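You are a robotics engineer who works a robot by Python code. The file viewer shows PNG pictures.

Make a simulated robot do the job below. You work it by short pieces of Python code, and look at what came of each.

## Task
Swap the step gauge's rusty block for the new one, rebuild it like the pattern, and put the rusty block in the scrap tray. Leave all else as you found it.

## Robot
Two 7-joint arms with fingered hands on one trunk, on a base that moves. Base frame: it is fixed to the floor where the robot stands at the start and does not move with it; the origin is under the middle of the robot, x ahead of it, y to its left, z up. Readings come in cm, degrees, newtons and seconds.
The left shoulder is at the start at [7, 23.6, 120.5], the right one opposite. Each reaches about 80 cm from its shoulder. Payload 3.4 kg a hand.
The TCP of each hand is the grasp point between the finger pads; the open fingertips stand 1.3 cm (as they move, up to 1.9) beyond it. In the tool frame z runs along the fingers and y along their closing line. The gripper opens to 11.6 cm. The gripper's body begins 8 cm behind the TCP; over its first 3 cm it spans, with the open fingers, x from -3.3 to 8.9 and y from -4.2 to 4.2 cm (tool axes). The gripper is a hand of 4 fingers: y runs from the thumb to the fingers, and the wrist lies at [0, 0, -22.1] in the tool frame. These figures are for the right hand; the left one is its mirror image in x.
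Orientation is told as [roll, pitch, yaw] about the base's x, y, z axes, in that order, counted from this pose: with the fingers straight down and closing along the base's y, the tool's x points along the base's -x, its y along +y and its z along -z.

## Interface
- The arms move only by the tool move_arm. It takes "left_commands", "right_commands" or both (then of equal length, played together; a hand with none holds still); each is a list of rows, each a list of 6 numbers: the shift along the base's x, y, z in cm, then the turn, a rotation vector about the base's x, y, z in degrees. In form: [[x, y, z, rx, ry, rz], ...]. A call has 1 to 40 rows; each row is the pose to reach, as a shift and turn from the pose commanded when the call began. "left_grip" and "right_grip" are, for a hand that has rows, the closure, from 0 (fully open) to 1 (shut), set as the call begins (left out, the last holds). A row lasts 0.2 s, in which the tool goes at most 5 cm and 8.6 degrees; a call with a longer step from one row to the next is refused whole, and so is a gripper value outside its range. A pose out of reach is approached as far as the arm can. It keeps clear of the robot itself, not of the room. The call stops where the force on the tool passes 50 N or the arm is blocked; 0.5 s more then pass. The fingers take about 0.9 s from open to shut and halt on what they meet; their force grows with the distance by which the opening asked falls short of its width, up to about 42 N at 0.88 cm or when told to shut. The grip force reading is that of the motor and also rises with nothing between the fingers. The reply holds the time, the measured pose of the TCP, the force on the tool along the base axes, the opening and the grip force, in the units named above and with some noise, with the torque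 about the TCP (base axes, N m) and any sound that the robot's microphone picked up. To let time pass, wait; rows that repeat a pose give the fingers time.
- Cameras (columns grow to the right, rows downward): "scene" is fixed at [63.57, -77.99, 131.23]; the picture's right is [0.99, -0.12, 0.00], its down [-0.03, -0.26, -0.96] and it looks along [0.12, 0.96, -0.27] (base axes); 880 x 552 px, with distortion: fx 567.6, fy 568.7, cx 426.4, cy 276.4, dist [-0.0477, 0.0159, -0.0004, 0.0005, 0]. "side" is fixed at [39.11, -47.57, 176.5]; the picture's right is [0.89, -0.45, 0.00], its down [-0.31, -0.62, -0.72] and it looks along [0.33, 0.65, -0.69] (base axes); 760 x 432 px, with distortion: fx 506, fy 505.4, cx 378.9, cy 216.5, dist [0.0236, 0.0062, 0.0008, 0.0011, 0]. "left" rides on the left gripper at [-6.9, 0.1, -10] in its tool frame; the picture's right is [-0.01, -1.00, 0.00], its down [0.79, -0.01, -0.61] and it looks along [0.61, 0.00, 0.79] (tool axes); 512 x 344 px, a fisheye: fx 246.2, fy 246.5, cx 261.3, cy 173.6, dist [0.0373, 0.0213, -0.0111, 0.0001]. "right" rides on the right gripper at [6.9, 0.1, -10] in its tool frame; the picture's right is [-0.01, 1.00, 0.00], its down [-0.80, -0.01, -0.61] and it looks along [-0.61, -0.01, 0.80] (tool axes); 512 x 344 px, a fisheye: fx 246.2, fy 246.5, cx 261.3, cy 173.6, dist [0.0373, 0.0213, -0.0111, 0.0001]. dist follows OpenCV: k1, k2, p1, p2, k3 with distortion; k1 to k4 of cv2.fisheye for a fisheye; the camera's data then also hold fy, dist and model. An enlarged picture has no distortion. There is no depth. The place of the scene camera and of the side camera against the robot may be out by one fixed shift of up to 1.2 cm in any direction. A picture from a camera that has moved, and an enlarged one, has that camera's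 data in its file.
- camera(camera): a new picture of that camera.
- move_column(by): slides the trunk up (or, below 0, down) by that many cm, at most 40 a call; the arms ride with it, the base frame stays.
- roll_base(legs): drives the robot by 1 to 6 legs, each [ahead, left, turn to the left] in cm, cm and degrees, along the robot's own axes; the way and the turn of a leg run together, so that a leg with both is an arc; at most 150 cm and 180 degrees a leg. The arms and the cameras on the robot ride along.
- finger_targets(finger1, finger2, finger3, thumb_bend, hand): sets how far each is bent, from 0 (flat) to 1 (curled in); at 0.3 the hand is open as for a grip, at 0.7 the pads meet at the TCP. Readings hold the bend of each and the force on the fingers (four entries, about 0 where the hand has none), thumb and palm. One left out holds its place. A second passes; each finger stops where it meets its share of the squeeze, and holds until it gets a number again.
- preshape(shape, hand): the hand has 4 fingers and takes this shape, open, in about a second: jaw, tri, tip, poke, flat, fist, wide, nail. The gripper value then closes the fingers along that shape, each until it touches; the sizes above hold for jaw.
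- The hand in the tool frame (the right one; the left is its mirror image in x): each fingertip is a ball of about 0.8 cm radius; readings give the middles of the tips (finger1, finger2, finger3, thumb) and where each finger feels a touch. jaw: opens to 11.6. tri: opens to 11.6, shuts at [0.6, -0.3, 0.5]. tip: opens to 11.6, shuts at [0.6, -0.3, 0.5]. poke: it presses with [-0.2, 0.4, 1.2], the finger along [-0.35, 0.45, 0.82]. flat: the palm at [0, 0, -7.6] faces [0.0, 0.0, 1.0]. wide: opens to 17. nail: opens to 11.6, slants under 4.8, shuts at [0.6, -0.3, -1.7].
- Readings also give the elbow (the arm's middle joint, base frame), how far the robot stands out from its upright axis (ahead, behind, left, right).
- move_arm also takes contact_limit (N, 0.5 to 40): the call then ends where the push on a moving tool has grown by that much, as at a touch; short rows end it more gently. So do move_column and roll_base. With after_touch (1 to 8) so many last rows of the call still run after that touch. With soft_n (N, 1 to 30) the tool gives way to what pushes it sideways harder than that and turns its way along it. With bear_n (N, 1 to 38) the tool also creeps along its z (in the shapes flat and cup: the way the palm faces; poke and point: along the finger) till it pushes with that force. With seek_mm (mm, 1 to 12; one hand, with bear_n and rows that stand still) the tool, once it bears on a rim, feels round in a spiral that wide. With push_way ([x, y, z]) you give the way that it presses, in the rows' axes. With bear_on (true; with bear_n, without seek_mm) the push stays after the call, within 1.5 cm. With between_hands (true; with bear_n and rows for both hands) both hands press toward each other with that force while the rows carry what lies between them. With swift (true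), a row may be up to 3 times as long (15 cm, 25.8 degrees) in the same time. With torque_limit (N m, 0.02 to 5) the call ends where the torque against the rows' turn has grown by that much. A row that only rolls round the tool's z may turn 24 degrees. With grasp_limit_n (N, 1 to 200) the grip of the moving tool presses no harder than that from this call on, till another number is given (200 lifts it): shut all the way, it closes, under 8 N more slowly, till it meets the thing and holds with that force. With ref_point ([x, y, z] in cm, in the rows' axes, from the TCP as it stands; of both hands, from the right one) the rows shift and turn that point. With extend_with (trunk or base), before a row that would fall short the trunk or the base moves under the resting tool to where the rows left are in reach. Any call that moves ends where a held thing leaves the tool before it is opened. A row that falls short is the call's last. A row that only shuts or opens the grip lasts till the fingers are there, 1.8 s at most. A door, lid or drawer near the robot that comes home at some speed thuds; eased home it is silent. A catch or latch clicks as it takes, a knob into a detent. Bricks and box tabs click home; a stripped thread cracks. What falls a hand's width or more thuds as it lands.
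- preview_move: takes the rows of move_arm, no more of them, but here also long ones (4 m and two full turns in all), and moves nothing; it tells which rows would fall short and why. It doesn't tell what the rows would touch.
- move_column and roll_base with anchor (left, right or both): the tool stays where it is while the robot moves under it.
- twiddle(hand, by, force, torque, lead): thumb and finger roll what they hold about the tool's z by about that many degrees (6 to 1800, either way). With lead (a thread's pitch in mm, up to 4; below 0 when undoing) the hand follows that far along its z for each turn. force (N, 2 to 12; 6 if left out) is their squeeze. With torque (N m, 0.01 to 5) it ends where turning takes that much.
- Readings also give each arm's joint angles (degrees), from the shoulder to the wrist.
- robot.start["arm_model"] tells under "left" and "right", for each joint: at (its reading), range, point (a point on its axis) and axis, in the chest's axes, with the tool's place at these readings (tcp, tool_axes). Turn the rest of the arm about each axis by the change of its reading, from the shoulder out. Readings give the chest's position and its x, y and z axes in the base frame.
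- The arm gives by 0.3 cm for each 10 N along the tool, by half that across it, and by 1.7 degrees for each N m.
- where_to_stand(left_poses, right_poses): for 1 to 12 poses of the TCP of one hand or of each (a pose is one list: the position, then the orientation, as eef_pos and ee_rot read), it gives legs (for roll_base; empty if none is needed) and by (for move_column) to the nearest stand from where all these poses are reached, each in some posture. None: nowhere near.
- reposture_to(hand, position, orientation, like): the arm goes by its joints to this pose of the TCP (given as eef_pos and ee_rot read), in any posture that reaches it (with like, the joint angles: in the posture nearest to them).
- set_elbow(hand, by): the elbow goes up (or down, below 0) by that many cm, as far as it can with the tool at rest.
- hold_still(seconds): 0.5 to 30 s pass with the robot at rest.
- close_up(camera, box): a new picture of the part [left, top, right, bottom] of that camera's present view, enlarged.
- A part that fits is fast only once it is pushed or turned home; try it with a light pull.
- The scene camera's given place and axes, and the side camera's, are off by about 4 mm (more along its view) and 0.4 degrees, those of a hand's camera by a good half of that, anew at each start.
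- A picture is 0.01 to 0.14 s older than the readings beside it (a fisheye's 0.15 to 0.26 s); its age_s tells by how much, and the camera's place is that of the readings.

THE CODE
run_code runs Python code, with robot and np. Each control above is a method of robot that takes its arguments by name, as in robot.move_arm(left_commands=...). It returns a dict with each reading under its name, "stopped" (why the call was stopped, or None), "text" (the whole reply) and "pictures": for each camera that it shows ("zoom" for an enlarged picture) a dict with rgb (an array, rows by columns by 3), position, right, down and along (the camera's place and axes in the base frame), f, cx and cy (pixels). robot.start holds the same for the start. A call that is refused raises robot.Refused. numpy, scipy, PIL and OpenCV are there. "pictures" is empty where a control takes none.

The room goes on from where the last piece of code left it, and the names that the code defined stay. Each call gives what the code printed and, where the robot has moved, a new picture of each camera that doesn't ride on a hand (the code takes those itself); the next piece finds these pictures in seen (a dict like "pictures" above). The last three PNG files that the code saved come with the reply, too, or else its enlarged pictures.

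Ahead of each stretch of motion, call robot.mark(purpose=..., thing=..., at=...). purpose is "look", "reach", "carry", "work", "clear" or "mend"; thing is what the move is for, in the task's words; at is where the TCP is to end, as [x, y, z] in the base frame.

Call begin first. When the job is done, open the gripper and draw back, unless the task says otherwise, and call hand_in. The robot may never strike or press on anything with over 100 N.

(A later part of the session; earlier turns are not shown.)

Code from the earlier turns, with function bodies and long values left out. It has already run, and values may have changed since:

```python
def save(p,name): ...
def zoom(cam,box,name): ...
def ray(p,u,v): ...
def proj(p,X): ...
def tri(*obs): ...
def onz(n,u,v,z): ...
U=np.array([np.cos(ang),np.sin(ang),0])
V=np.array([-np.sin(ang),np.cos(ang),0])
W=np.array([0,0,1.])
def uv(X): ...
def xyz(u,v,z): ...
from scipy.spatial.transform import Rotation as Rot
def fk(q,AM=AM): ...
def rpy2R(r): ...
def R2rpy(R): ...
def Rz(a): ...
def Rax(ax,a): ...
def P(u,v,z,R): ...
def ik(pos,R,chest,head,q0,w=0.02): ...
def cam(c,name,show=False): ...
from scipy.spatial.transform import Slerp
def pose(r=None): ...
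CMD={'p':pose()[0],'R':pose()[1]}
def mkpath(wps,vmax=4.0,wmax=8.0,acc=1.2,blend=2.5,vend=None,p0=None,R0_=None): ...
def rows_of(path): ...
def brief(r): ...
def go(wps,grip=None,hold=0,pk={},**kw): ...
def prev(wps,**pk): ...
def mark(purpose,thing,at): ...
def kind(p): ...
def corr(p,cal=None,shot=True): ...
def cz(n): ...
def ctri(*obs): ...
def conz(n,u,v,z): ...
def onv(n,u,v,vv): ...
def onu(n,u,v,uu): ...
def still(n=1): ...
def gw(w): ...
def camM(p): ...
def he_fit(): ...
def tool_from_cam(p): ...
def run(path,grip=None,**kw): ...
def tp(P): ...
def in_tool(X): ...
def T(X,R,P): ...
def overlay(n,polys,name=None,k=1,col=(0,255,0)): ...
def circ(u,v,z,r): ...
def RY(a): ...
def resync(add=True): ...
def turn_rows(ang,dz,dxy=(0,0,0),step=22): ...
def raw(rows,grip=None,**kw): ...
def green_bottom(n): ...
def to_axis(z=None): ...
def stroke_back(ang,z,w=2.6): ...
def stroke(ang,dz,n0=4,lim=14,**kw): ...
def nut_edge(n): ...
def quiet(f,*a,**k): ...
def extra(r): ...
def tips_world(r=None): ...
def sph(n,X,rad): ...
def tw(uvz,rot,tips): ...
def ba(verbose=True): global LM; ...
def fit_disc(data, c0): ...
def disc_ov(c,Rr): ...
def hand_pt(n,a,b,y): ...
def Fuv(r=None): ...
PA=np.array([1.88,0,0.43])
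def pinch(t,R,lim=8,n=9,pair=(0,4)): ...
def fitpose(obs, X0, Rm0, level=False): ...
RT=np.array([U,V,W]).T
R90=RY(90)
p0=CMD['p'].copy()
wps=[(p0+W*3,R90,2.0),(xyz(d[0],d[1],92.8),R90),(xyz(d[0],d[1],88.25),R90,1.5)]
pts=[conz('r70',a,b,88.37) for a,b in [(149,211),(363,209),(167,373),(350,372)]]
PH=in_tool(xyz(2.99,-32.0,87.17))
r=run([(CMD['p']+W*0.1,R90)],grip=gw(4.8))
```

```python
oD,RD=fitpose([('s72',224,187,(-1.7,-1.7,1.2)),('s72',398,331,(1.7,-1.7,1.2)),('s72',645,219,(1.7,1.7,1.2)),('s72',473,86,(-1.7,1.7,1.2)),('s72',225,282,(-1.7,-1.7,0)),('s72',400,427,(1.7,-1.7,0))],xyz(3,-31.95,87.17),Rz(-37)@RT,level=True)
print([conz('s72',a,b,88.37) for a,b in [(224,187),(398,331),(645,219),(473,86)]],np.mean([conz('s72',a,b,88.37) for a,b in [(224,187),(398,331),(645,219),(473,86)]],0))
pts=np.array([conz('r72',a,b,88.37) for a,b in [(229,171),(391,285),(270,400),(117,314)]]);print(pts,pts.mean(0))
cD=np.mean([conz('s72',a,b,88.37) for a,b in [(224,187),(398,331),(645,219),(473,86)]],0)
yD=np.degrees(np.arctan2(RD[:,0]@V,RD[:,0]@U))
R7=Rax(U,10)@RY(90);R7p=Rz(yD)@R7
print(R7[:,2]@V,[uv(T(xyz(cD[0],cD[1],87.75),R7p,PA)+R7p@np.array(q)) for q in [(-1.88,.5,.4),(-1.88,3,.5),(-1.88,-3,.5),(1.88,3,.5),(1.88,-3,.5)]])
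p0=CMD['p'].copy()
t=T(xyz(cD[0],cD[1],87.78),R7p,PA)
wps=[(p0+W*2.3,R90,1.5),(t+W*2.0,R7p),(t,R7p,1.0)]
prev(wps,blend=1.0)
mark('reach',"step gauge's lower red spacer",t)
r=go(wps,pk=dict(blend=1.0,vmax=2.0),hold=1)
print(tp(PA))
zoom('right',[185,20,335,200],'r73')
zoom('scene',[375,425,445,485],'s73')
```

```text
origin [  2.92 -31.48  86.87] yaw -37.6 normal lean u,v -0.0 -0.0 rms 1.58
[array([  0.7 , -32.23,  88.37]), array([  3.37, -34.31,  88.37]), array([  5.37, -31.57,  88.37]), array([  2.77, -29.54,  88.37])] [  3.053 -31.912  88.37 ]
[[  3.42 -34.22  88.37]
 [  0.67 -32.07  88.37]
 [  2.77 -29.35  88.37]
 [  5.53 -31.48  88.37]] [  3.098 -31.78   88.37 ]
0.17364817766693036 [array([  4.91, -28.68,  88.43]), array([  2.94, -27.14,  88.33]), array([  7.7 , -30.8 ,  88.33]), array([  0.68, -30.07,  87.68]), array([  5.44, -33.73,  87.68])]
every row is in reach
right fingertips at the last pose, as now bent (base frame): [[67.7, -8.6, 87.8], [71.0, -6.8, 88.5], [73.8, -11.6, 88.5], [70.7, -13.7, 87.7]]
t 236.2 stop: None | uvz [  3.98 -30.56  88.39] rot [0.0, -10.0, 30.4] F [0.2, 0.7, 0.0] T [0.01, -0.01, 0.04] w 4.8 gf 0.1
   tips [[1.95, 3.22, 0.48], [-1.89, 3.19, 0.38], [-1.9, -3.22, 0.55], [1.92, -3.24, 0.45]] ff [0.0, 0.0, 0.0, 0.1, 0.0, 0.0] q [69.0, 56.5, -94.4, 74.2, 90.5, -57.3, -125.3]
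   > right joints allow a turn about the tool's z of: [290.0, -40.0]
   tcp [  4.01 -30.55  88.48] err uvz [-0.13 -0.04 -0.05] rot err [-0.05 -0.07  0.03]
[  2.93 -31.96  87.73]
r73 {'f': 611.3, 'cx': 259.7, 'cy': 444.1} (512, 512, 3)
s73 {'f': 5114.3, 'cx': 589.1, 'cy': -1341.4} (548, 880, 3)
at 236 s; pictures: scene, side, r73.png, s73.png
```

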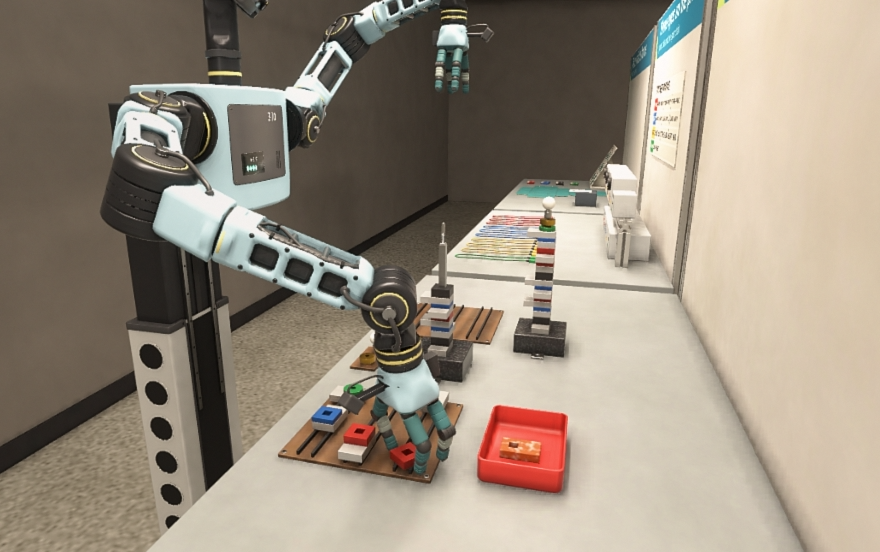

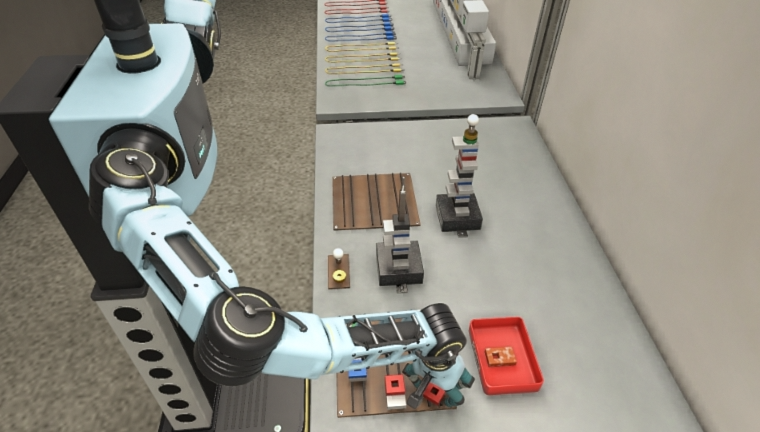

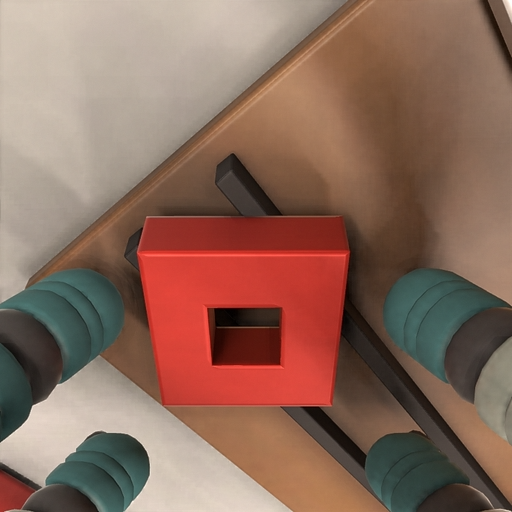

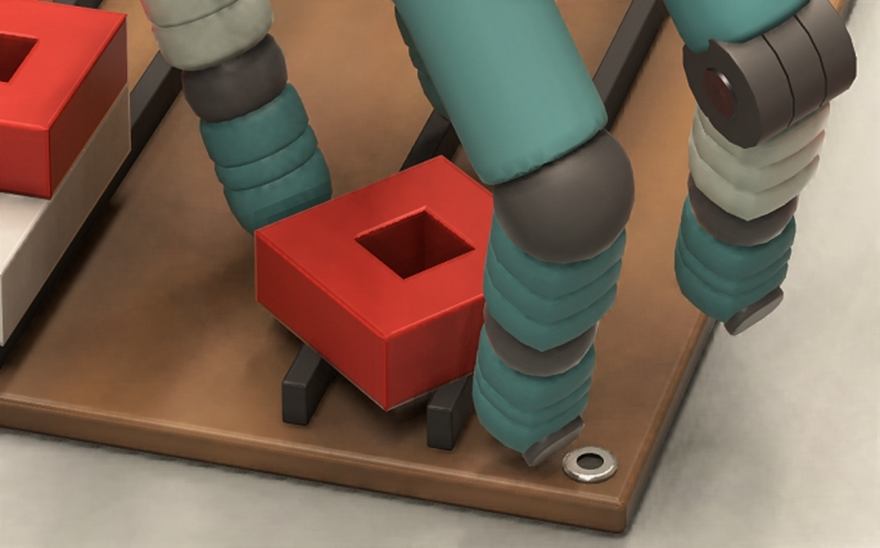

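```python
pts=np.array([conz('r73',a,b,88.37) for a,b in [(138,253),(350,252),(162,406),(333,406)]]);c=pts.mean(0);print(pts,c)
t=T(xyz((c[0]+cD[0])/2,(c[1]+cD[1])/2,87.76),R7p,PA)
r=pinch(t,R7p,lim=7)
zoom('right',[185,20,335,200],'r74')
print(tp(PA))
```

```text
[[  3.51 -34.3   88.37]
 [  0.8  -32.22  88.37]
 [  5.62 -31.63  88.37]
 [  2.9  -29.51  88.37]] [  3.208 -31.915  88.37 ]
t 238.7 stop: None | uvz [  4.03 -30.5   88.57] rot [-0.1, -10.0, 30.4] F [-0.4, -0.8, 0.8] T [-0.01, -0.01, 0.0] w 2.03 gf 0.0
   tips [[1.91, 2.56, 0.55], [-1.9, 1.34, 0.54], [-1.9, -0.42, 0.41], [1.96, -2.27, 0.51]] ff [0.5, 0.1, 0.0, 0.0, 0.7, 0.0] q [69.1, 56.1, -94.3, 73.8, 90.5, -57.5, -125.4]
   > right_mean force: [0.07, -0.18, 0.24]
   > right_touch: [[1.87, 1.8, 0.42], -, -, [1.97, -1.75, 0.59]]
   > right joints allow a turn about the tool's z of: [290.0, -40.0]
   tcp [  4.12 -30.57  88.58] err uvz [-0.1  -0.06  0.07] rot err [-0.1  -0.12  0.04]
t 239.8 stop: None | uvz [  4.04 -30.51  88.54] rot [-0.1, -10.0, 30.4] F [-0.2, -0.7, -0.9] T [0.04, -0.01, 0.03] w 1.87 gf 6.5
   tips [[1.84, 2.4, 0.44], [-1.9, 0.75, 0.47], [-2.01, -0.29, 0.45], [1.89, -2.13, 0.41]] ff [5.6, 0.0, 0.0, 0.1, 5.9, 0.1] q [69.1, 56.1, -94.3, 73.8, 90.5, -57.4, -125.4]
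   > right_mean force: [0.2, 0.21, -0.01]
   > right_touch: [[1.88, 1.8, 0.42], -, -, [1.96, -1.65, 0.48]]
   > right joints allow a turn about the tool's z of: [290.0, -40.0]
   tcp [  4.12 -30.57  88.55] err uvz [ 0.   -0.   -0.03] rot err [ 0.   -0.01 -0.  ]
r74 {'f': 611.3, 'cx': 259.7, 'cy': 444.1} (512, 512, 3)
[  3.04 -31.98  87.8 ]
at 240 s; pictures: scene, side, r74.png
```

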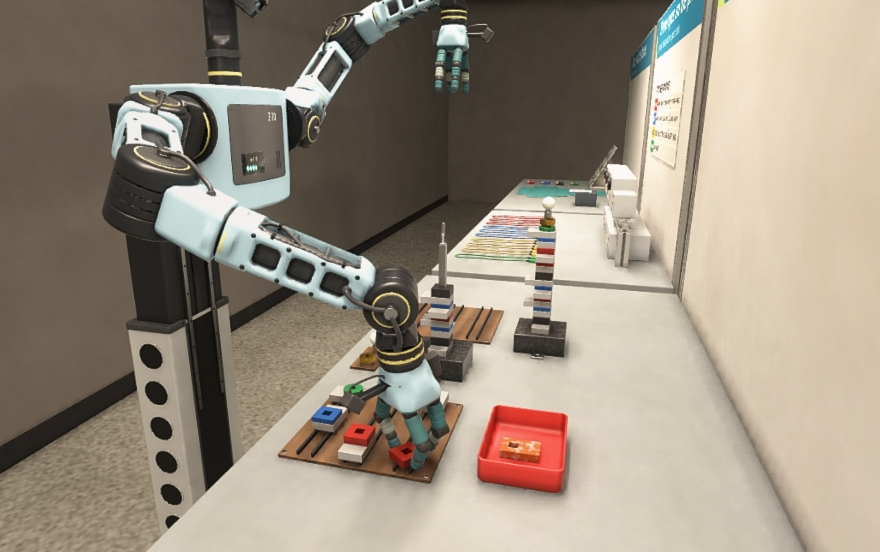

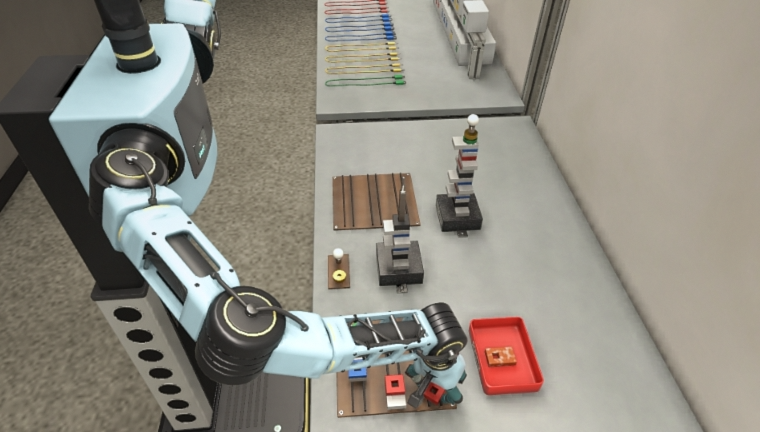

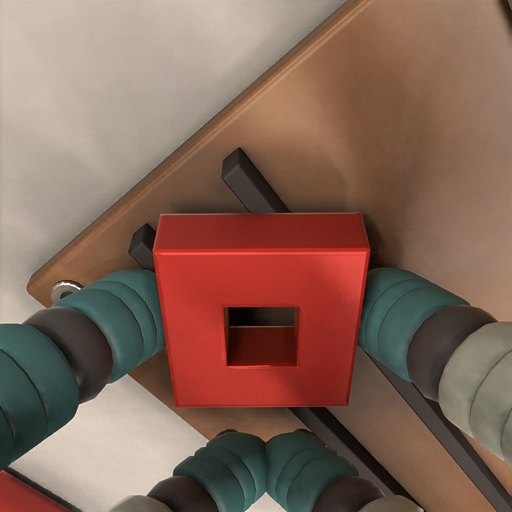

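```python
pts=np.array([conz('r74',a,b,88.37) for a,b in [(153,252),(371,250),(175,407),(350,406)]]);c=pts.mean(0);print(pts,c)
PH=in_tool(xyz(c[0],c[1],87.17));print(PH)
p0=CMD['p'].copy();R_=CMD['R'].copy()
Rt=Rz(-0.3)@R7
wps=[(p0+W*2.2,R_,0.8),(T(xyz(2.96,-17.4,89.6),Rt,PH),Rt),(T(xyz(2.96,-17.4,88.8),Rt,PH),Rt,0.6)]
mark('carry',"step gauge's lower red spacer",T(xyz(2.96,-17.4,88.37),Rt,PH))
r=go(wps,pk=dict(blend=1.2,vmax=1.3,acc=.4),hold=1)
print(tp(PH))
zoom('right',[185,20,335,200],'r75')
zoom('scene',[400,375,460,425],'s75')
zoom('side',[400,305,445,345],'d75')
```

```text
[[  3.47 -34.27  88.37]
 [  0.69 -32.15  88.37]
 [  5.6  -31.56  88.37]
 [  2.78 -29.41  88.37]] [  3.135 -31.848  88.37 ]
[1.827 0.004 1.076]
t 243.8 stop: None | uvz [  3.16 -15.67  90.19] rot [0.3, -10.0, 67.4] F [0.1, 0.4, 0.1] T [0.01, 0.01, 0.01] w 1.86 gf 7.1
   tips [[1.84, 2.4, 0.44], [-1.81, 0.8, 0.51], [-1.92, -0.41, 0.34], [1.89, -2.13, 0.41]] ff [5.9, 0.0, 0.1, 0.1, 5.8, 0.1] q [72.4, 42.2, -95.8, 78.5, 88.8, -64.3, -143.5]
   > right_touch: [[1.9, 1.83, 0.48], -, -, [1.9, -1.61, 0.4]]
   > right joints allow a turn about the tool's z of: [310.0, -20.0]
   tcp [  3.18 -15.67  90.16] err uvz [ 0.21  0.12 -0.01] rot err [ 0.01  0.29 -0.21]
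[  3.15 -17.28  88.79]
r75 {'f': 611.3, 'cx': 259.7, 'cy': 444.1} (512, 512, 3)
s75 {'f': 6194.7, 'cx': 400.7, 'cy': -1076.3} (548, 880, 3)
d75 {'f': 5507.1, 'cx': -93.6, 'cy': -962.6} (434, 760, 3)
at 244 s; pictures: scene, side, r75.png, s75.png, d75.png
```

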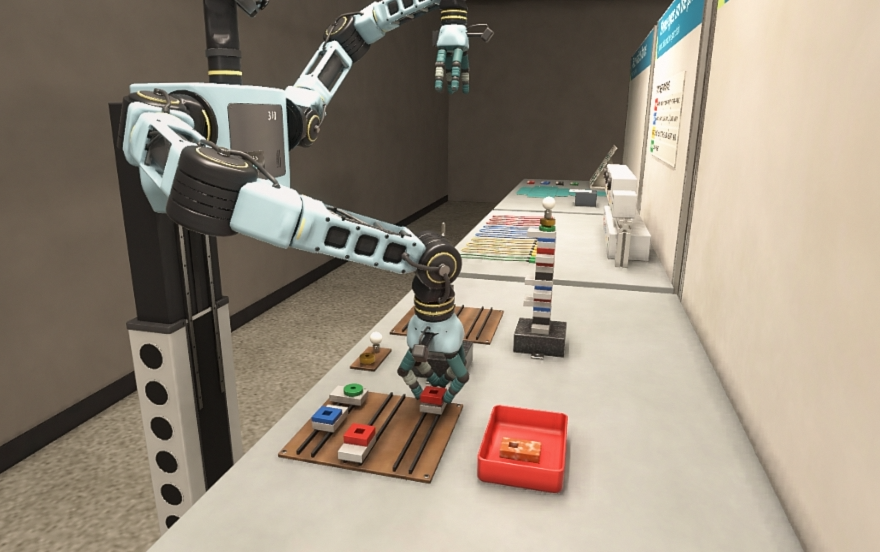

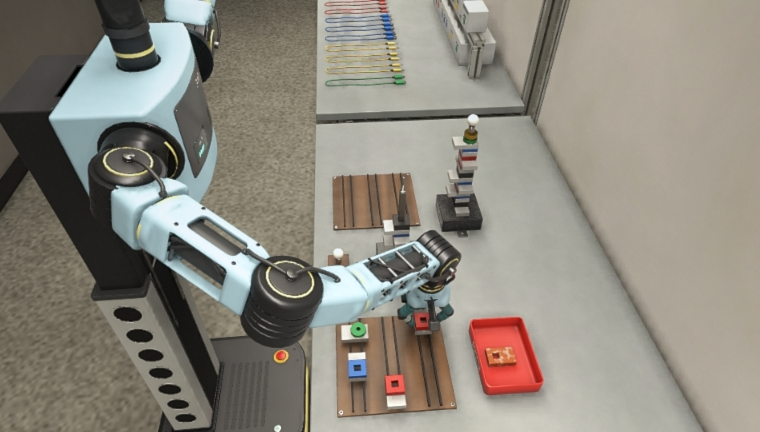

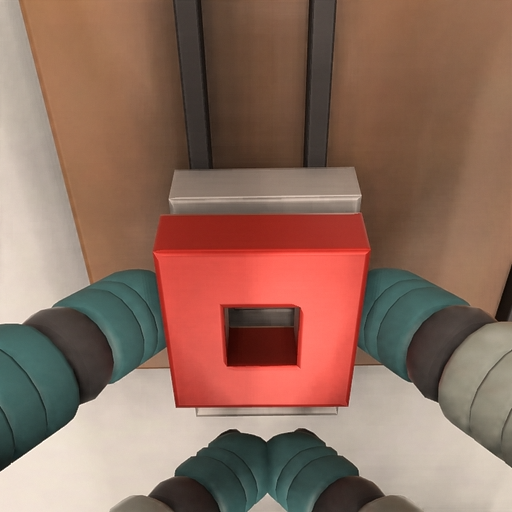

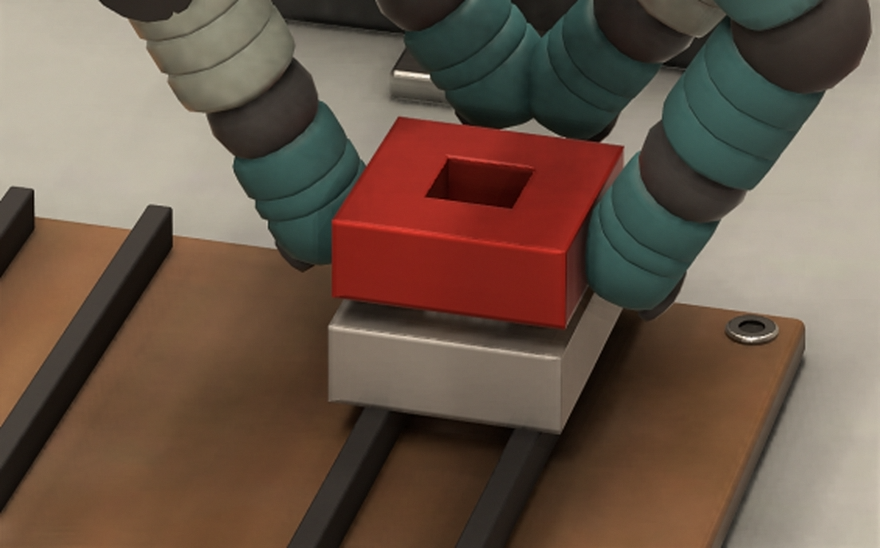

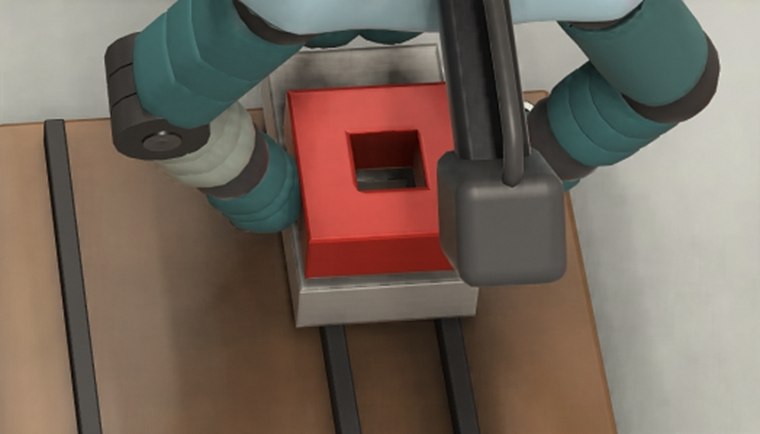

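```python
def C(n,l): return [(n,a,b,P_) for a,b,P_ in l]
a=1.7
oS,RS=fitpose(C('s75',[(332,222,(-a,-a,1.2)),(569,252,(a,-a,1.2)),(333,297,(-a,-a,0)),(565,327,(a,-a,0)),(400,117,(-a,a,1.2)),(624,146,(a,a,1.2))])+C('d75',[(309,239,(-a,-a,1.2)),(306,278,(-a,-a,0)),(288,91,(-a,a,1.2))])+C('r75',[(371,251,(-a,-a,1.2)),(153,253,(a,-a,1.2)),(362,213,(-a,-a,0)),(161,215,(a,-a,0)),(350,406,(-a,a,1.2)),(175,407,(a,a,1.2))]),xyz(3,-17.3,88.8),RT)
oN,RN=fitpose(C('s75',[(328,326,(-a,-a,1.2)),(561,359,(a,-a,1.2)),(330,401,(-a,-a,0)),(559,433,(a,-a,0))])+C('d75',[(298,291,(-a,-a,1.2)),(478,282,(a,-a,1.2)),(296,327,(-a,-a,0)),(476,315,(a,-a,0)),(439,44,(a,3.7,1.2))])+C('r75',[(362,197,(-a,-a,1.2)),(168,200,(a,-a,1.2)),(355,167,(-a,-a,0)),(174,170,(a,-a,0)),(338,414,(-a,3.7,1.2)),(196,415,(a,3.7,1.2))]),xyz(3,-17.4,87.17),RT)
print(ctri(('s75',333,297),('d75',306,278),('r75',362,213)),ctri(('s75',328,326),('d75',298,291),('r75',362,197)))
print(ctri(('s75',565,327),('r75',161,215)),ctri(('s75',561,359),('r75',168,200)))
```

```text
origin [  3.   -17.37  88.83] yaw -0.7 normal lean u,v -0.5 0.6 rms 2.65
origin [  2.93 -17.42  87.19] yaw -0.9 normal lean u,v -0.5 0.5 rms 2.42
(array([  1.27, -19.05,  88.82]), [0.03, 0.03, 0.05]) (array([  1.19, -19.06,  88.35]), [0.03, 0.06, 0.08])
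(array([  4.71, -19.17,  88.96]), [0.05, 0.05]) (array([  4.65, -19.18,  88.45]), [0.04, 0.04])
at 244 s; pictures: none, as the robot has not moved
```

```python
p0=CMD['p'].copy();R_=CMD['R'].copy()
r=run([(p0-W*z,R_) for z in (.2,.35,.45,.55,.65)],contact_limit=1.5)
zoom('right',[185,20,335,200],'r76')
zoom('scene',[400,375,460,425],'s76')
zoom('side',[400,305,445,345],'d76')
```

```text
t 245.4 stop: stopped in row 5 (right hand): the force on the tool changed by as much as was asked; the commanded pose now lies on the row's line, as far along as the tool got | uvz [  3.15 -15.85  89.76] rot [0.3, -9.9, 67.4] F [-0.8, -0.3, 0.5] T [-0.02, -0.01, -0.04] w 1.87 gf 6.6
   tips [[1.84, 2.4, 0.44], [-1.81, 0.8, 0.51], [-1.92, -0.41, 0.34], [1.89, -2.13, 0.41]] ff [6.4, 0.0, 0.0, 0.0, 6.2, 0.1] q [71.9, 41.8, -95.8, 77.8, 88.6, -63.9, -143.7]
   > right_touch: [[1.9, 1.84, 0.36], -, -, [1.94, -1.63, 0.42]]
   > right joints allow a turn about the tool's z of: [310.0, -20.0]
   > stopped in row 5 (right hand): the force on the tool changed by as much as was asked; the commanded pose now lies on the row's line, as far along as the tool got
   tcp [  3.16 -15.78  89.71] err uvz [-0.02 -0.12  0.19] rot err [-0.13 -0.   -0.01]
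r76 {'f': 611.3, 'cx': 259.7, 'cy': 444.1} (512, 512, 3)
s76 {'f': 6194.7, 'cx': 400.7, 'cy': -1076.3} (548, 880, 3)
d76 {'f': 5507.1, 'cx': -93.6, 'cy': -962.6} (434, 760, 3)
at 245 s; pictures: scene, side, r76.png, s76.png, d76.png
```

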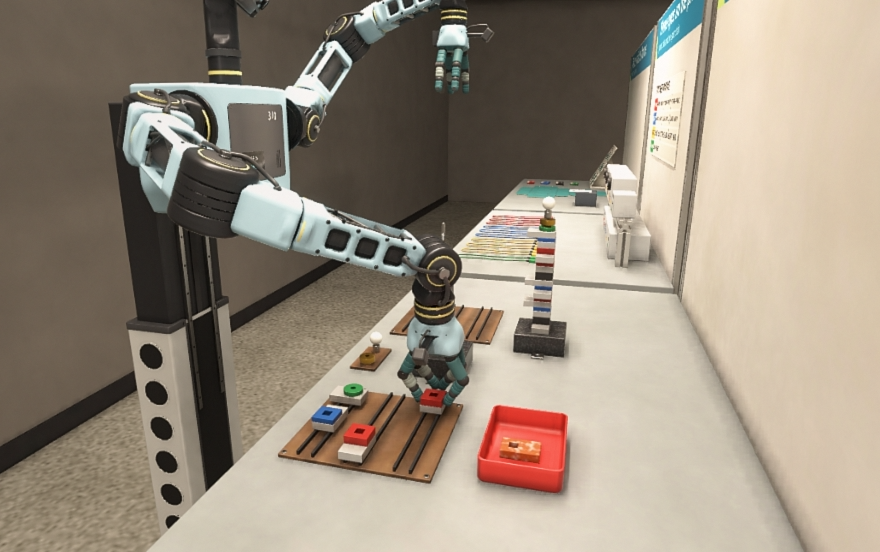

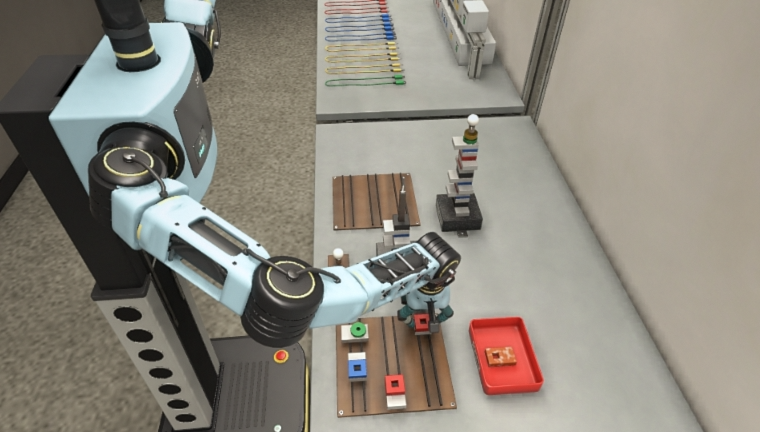

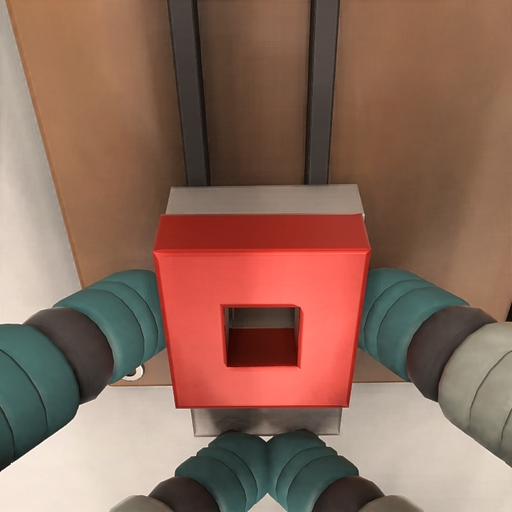

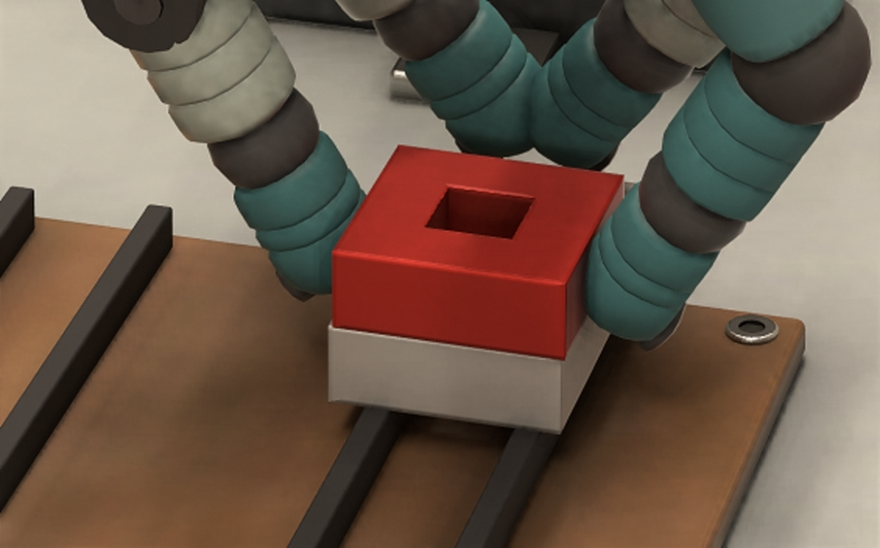

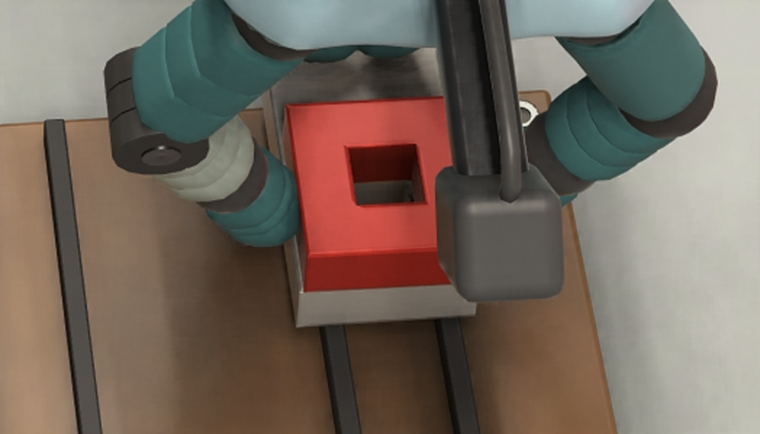

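```python
mark('clear',"step gauge's lower red spacer",CMD['p'])
r=run(still(1),grip=gw(4.6))
R8=Rz(-0.4)@Rax(U,-10.5)@RY(90)
t=T(xyz(2.95,-17.42+0.85,87.8),R8,PA)
mark('reach',"new block",t)
x0=CMD['p']+CMD['R']@PA;x1=xyz(2.95,-17.42+0.85,87.8)
sl=Slerp([0,1],Rot.from_matrix(np.array([CMD['R'],R8])))
path=[]
for s in (.08,.27,.52,.76,.93,1,1):
    R_=sl(s).as_matrix();x=x0+(x1-x0)*s;x[2]=x0[2]+(x1[2]-x0[2])*s**2
    path.append((T(x,R_,PA),R_))
r=run(path)
print(tp(PA),[uv(x) for x in tips_world()])
zoom('right',[185,20,335,200],'r77')
zoom('scene',[400,370,470,425],'s77')
```

```text
t 246.7 stop: None | uvz [  3.19 -15.66  89.6 ] rot [0.3, -9.9, 67.4] F [-0.2, 0.5, 0.1] T [0.0, -0.01, -0.02] w 4.74 gf 0.1
   tips [[1.86, 3.17, 0.53], [-1.93, 3.12, 0.5], [-1.96, -3.11, 0.46], [1.92, -3.22, 0.41]] ff [0.1, 0.0, 0.1, 0.0, 0.0, 0.0] q [71.8, 41.6, -95.8, 77.7, 88.6, -63.8, -143.6]
   > right_mean force: [0.29, -0.12, 0.12]
   > right joints allow a turn about the tool's z of: [310.0, -20.0]
   tcp [  3.21 -15.7   89.64] err uvz [ 0.05  0.08 -0.07] rot err [ 0.02 -0.01  0.01]
t 248.4 stop: None | uvz [  2.73 -14.73  88.15] rot [-0.2, 10.2, 67.5] F [0.2, 0.2, 3.6] T [0.09, 0.03, 0.03] w 4.73 gf 0.0
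   tips [[1.86, 3.17, 0.53], [-1.93, 3.12, 0.5], [-1.96, -3.11, 0.46], [1.92, -3.22, 0.41]] ff [0.0, 2.7, 1.9, 0.0, 0.0, 0.0] q [74.8, 29.2, -103.4, 74.4, 75.0, -74.3, -128.1]
   > right_touch: [-, [-1.52, 3.45, 1.39], [-1.54, -3.43, 1.41], -]
   > right joints allow a turn about the tool's z of: [310.0, -40.0]
   tcp [  2.71 -14.68  88.16] err uvz [-0.25 -0.04  0.28] rot err [ 0.31 -0.15  0.04]
[  2.7  -16.61  88.07] [array([ -0.47, -16.59,  87.96]), array([ -0.39, -12.85,  87.32]), array([  5.84, -12.85,  87.37]), array([  5.92, -16.66,  88.11])]
r77 {'f': 611.3, 'cx': 259.7, 'cy': 444.1} (512, 512, 3)
s77 {'f': 5628.9, 'cx': 354.6, 'cy': -928.0} (548, 880, 3)
at 248 s; pictures: scene, side, r77.png, s77.png
```

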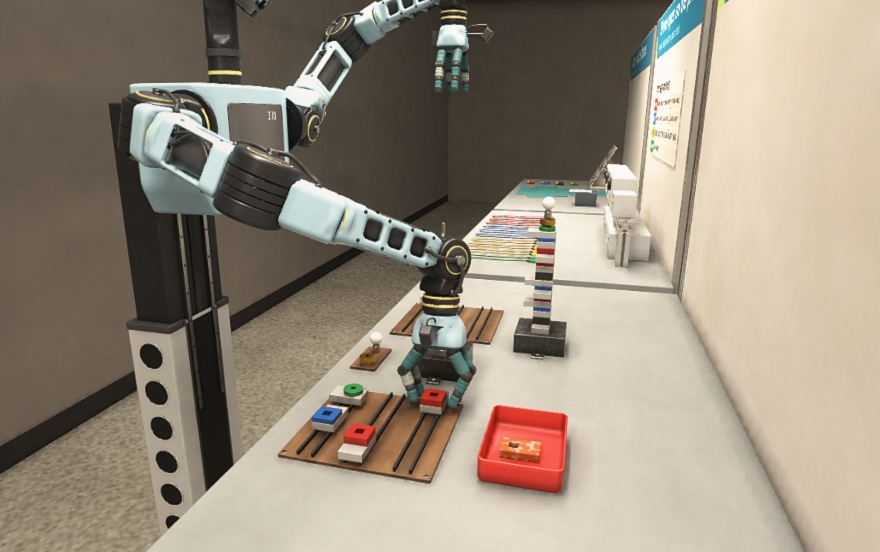

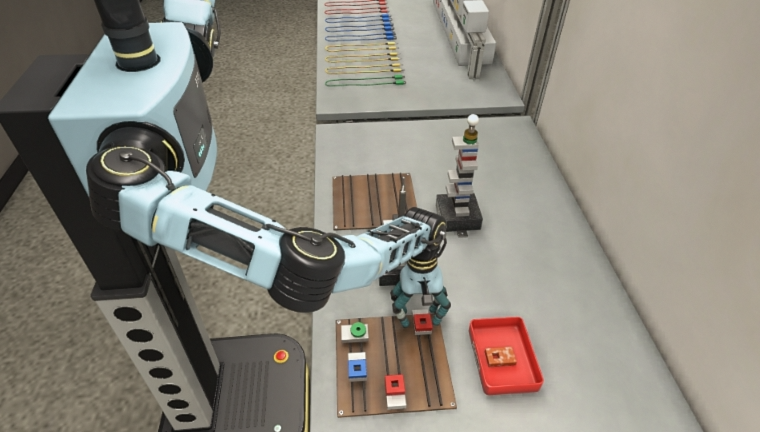

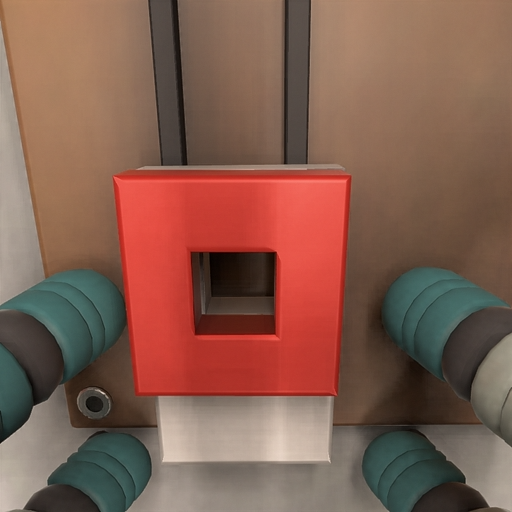

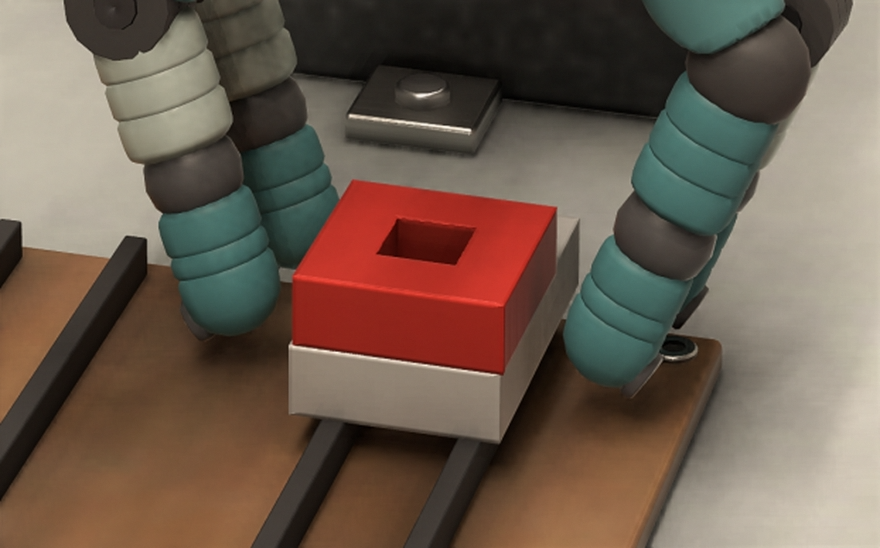

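```python
print([conz('r77',a,b,86.37) for a,b in [(130,427),(420,425)]],conz('s77',715,340,86.37),conz('s77',60,253,86.37))
print([conz('r77',a,b,88.37) for a,b in [(161,462),(331,462)]],[conz('r77',a,b,89.57) for a,b in [(113,176),(352,176),(135,395),(339,395)]])
print([conz('s77',a,b,88.37) for a,b in [(289,346),(501,376),(579,219)]])
```

```text
[array([  5.72, -13.41,  86.37]), array([ -1.07, -13.38,  86.37])] [  6.85 -13.43  86.37] [ -4.42 -13.45  86.37]
[array([  4.68, -13.56,  88.37]), array([  1.21, -13.52,  88.37])] [array([  4.72, -18.99,  89.57]), array([  1.23, -18.93,  89.57]), array([  4.77, -15.54,  89.57]), array([  1.26, -15.49,  89.57])]
[array([  1.19, -19.05,  88.37]), array([  4.6 , -19.08,  88.37]), array([  4.59, -13.69,  88.37])]
at 248 s; pictures: none, as the robot has not moved
```

```python
d=V*0.2
r=raw([[float(d[0]),float(d[1]),0.1,0,0,0]]+[[float(d[0]),float(d[1]),0.0,0,0,0]]*2)
print(tp(PA),[uv(x) for x in tips_world()])
zoom('right',[185,20,335,200],'r78')
```

```text
t 249.3 stop: None | uvz [  2.75 -14.53  88.06] rot [-0.2, 10.2, 67.5] F [-1.0, 0.2, -0.1] T [-0.03, 0.02, 0.01] w 4.71 gf 0.0
   tips [[1.86, 3.17, 0.53], [-1.93, 3.12, 0.5], [-1.96, -3.11, 0.46], [1.92, -3.22, 0.41]] ff [0.0, 0.0, 0.0, 0.1, 0.1, 0.0] q [74.6, 28.7, -103.4, 74.2, 74.9, -74.4, -127.7]
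   > right joints allow a turn about the tool's z of: [310.0, -40.0]
   tcp [  2.76 -14.44  88.06]
[  2.75 -16.36  87.97] [array([ -0.42, -16.34,  87.86]), array([ -0.34, -12.6 ,  87.22]), array([  5.89, -12.61,  87.27]), array([  5.97, -16.42,  88.01])]
r78 {'f': 611.3, 'cx': 259.7, 'cy': 444.1} (512, 512, 3)
at 249 s; pictures: scene, side, r78.png
```

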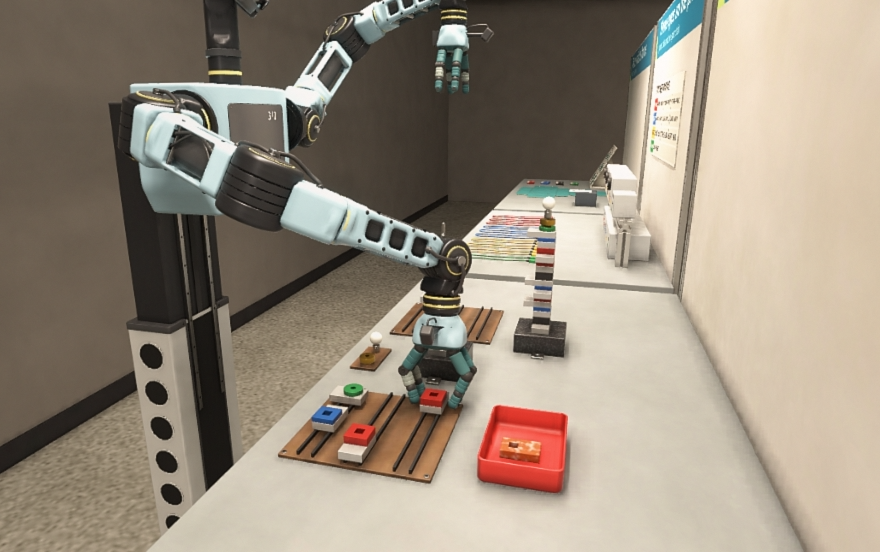

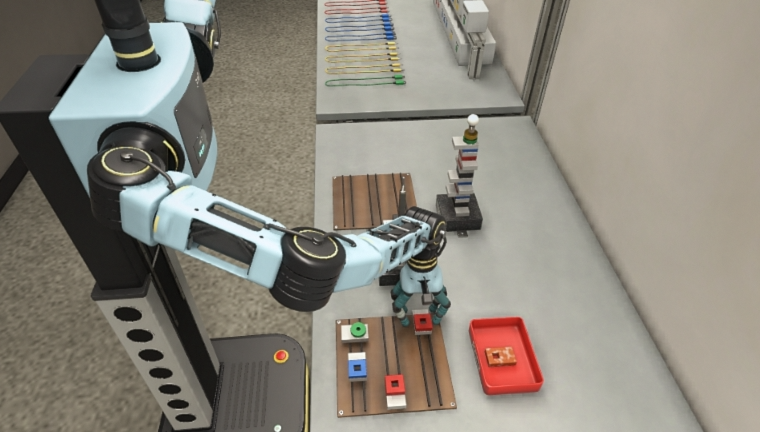

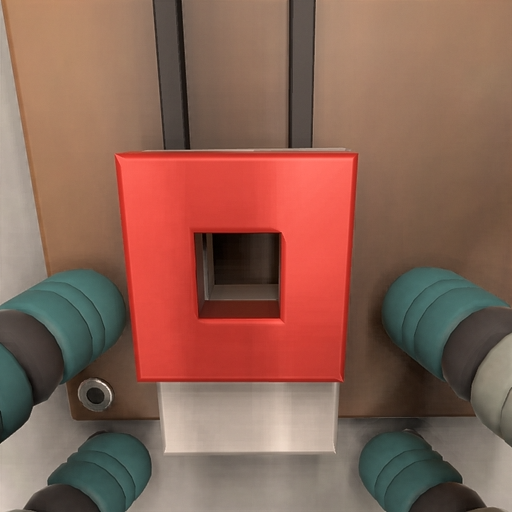

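```python
t=T(xyz(2.92,-16.47,87.85),R8,PA)
r=pinch(t,R8,lim=8)
print(tp(PA),[uv(x) for x in tips_world()])
zoom('right',[185,20,335,200],'r79')
zoom('scene',[400,370,470,425],'s79')
```

```text
t 251.8 stop: None | uvz [  2.82 -14.55  87.9 ] rot [0.3, 10.9, 67.6] F [0.4, -0.5, 0.5] T [0.02, -0.03, -0.04] w 2.06 gf 7.6
   tips [[1.88, 2.15, 0.54], [-1.84, 0.66, 0.37], [-1.84, -0.57, 0.36], [1.85, -2.38, 0.42]] ff [3.2, 0.0, 0.1, 0.0, 2.7, 0.0] q [74.5, 27.9, -103.5, 73.0, 75.0, -74.9, -128.2]
   > right_mean force: [0.07, 0.04, -0.04]
   > right_touch: [[1.92, 1.61, 0.46], -, -, [1.93, -1.81, 0.46]]
   > right joints allow a turn about the tool's z of: [310.0, -40.0]
   tcp [  2.85 -14.52  87.96] err uvz [-0.09  0.02  0.03] rot err [-0.39  0.29  0.05]
t 252.3 stop: None | uvz [  2.83 -14.56  87.87] rot [0.3, 10.9, 67.6] F [-0.5, 0.1, -0.2] T [0.02, 0.0, 0.01] w 2.14 gf 8.3
   tips [[1.91, 2.19, 0.44], [-1.93, 0.67, 0.34], [-1.88, -0.46, 0.39], [1.85, -2.38, 0.42]] ff [6.8, 0.0, 0.0, 0.0, 6.5, 0.0] q [74.5, 27.9, -103.5, 73.0, 75.0, -74.8, -128.2]
   > right_mean force: [-0.31, 0.28, 0.25]
   > right_touch: [[1.9, 1.64, 0.33], -, -, [1.99, -1.77, 0.39]]
   > right joints allow a turn about the tool's z of: [310.0, -40.0]
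   tcp [  2.85 -14.53  87.93] err uvz [ 0.01 -0.01 -0.03] rot err [ 0.02  0.   -0.  ]
[  2.84 -16.46  87.87] [array([  0.65, -16.48,  87.87]), array([  2.19, -12.7 ,  87.24]), array([  3.32, -12.76,  87.19]), array([  5.22, -16.44,  87.86])]
r79 {'f': 611.3, 'cx': 259.7, 'cy': 444.1} (512, 512, 3)
s79 {'f': 5628.9, 'cx': 354.6, 'cy': -928.0} (548, 880, 3)
at 252 s; pictures: scene, side, r79.png, s79.png
```

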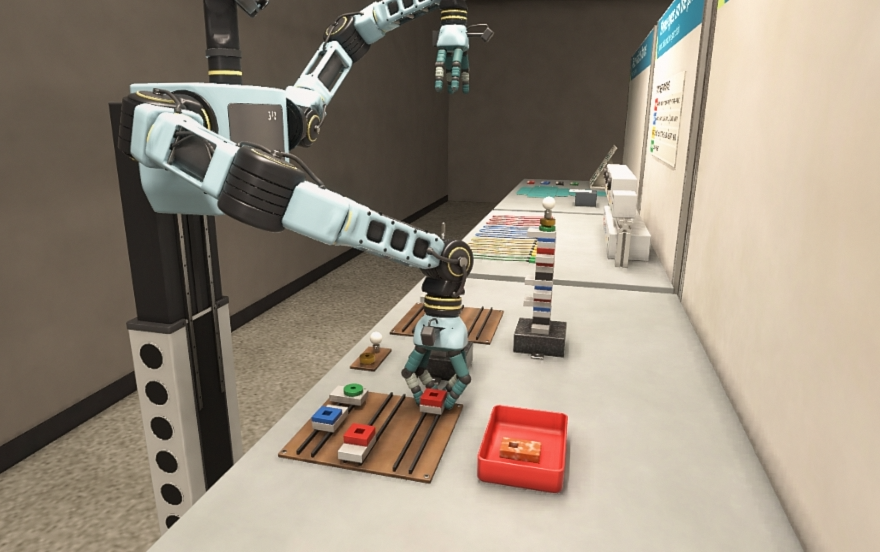

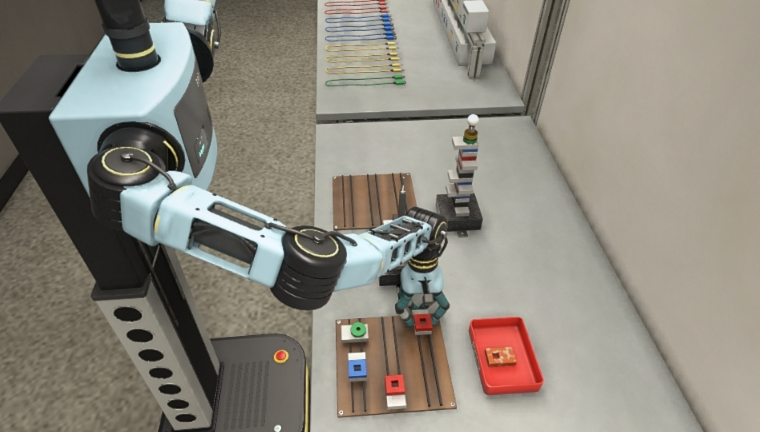

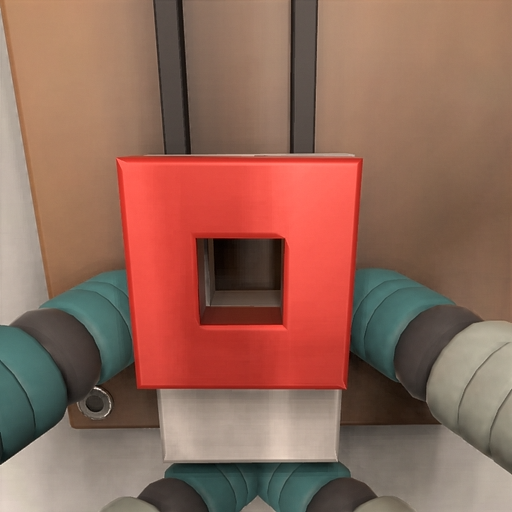

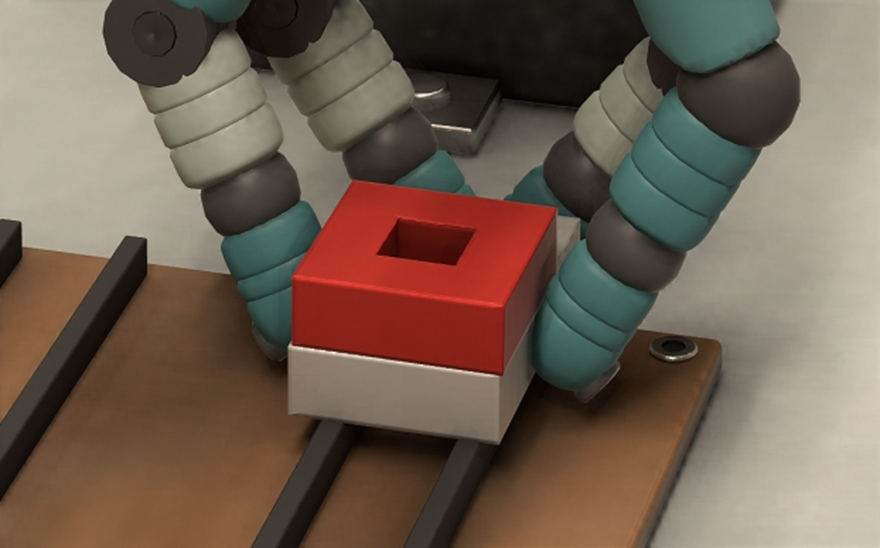

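```python
pts=np.array([conz('r79',a_,b_,89.57) for a_,b_ in [(117,158),(363,159),(136,389),(347,389)]]);print(pts.mean(0))
PH=in_tool(xyz(2.94,-17.38,87.17));print(PH)
R9=Rz(0.6)@CMD['R']
p0=CMD['p'].copy();R_=CMD['R'].copy()
wps=[(p0+W*2.5,R_,1.0),(T(xyz(2.5,-16.5,108),R_,PH),R_),(T(xyz(1.2,-10,117.2),R9,PH),R9),(T(xyz(0,0,117),R9,PH),R9),(T(xyz(0,0,114.1),R9,PH),R9,1.0)]
pth=mkpath(wps,blend=3,vmax=3.0,acc=.7);print(len(pth),[uv(p+R@PH) for p,R in pth[-14:]])
prev(wps,blend=3,vmax=3.0,acc=.7)
mark('carry',"new block and lower red spacer",T(xyz(0,0,101.87),R9,PH))
r=run(pth+[pth[-1]])
print(tp(PH))
zoom('right',[185,20,335,200],'r80')
zoom('scene',[415,190,480,245],'s80')
zoom('side',[378,145,438,200],'d80')
```

```text
[  3.087 -17.285  89.57 ]
[ 2.653 -0.11   1.287]
22 [array([  2.59, -16.67, 104.4 ]), array([  2.48, -16.3 , 107.23]), array([  2.24, -15.2 , 109.79]), array([  1.91, -13.56, 112.16]), array([  1.58, -11.89, 114.52]), array([  1.24,  -9.98, 116.41]), array([  0.9 ,  -7.49, 117.13]), array([  0.56,  -4.65, 117.09]), array([  0.28,  -2.32, 117.05]), array([  0.09,  -0.75, 116.9 ]), array([  0.02,  -0.18, 116.39]), array([  0.  ,  -0.  , 115.59]), array([  0.  ,   0.  , 114.63]), array([  0. ,   0. , 114.1])]
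every row is in reach
right fingertips at the last pose, as now bent (base frame): [[76.8, 21.2, 114.7], [79.7, 24.1, 114.0], [80.7, 23.7, 114.0], [81.1, 19.5, 114.7]]
t 258.1 stop: None | uvz [  0.13   2.69 114.77] rot [0.2, 10.7, 68.4] F [1.1, -0.7, -2.9] T [-0.02, -0.02, 0.0] w 2.13 gf 7.7
   tips [[1.91, 2.19, 0.44], [-1.93, 0.67, 0.34], [-1.88, -0.46, 0.39], [1.85, -2.38, 0.42]] ff [6.5, 0.0, 0.0, 0.0, 6.5, 0.1] q [102.5, 7.6, -94.1, 73.3, 98.1, -100.9, -114.9]
   > right_touch: [[1.98, 1.62, 0.44], -, -, [1.91, -1.87, 0.37]]
   > right joints allow a turn about the tool's z of: [290.0, -50.0]
   tcp [  0.08   2.77 114.74] err uvz [ 0.2  -0.07 -0.12] rot err [ 0.17 -0.14  0.29]
[  0.21  -0.07 113.97]
r80 {'f': 611.3, 'cx': 259.7, 'cy': 444.1} (512, 512, 3)
s80 {'f': 5655.1, 'cx': 229.2, 'cy': 860.4} (548, 880, 3)
d80 {'f': 3994.2, 'cx': 150.1, 'cy': 564.9} (434, 760, 3)
at 258 s; pictures: scene, side, r80.png, s80.png, d80.png
```

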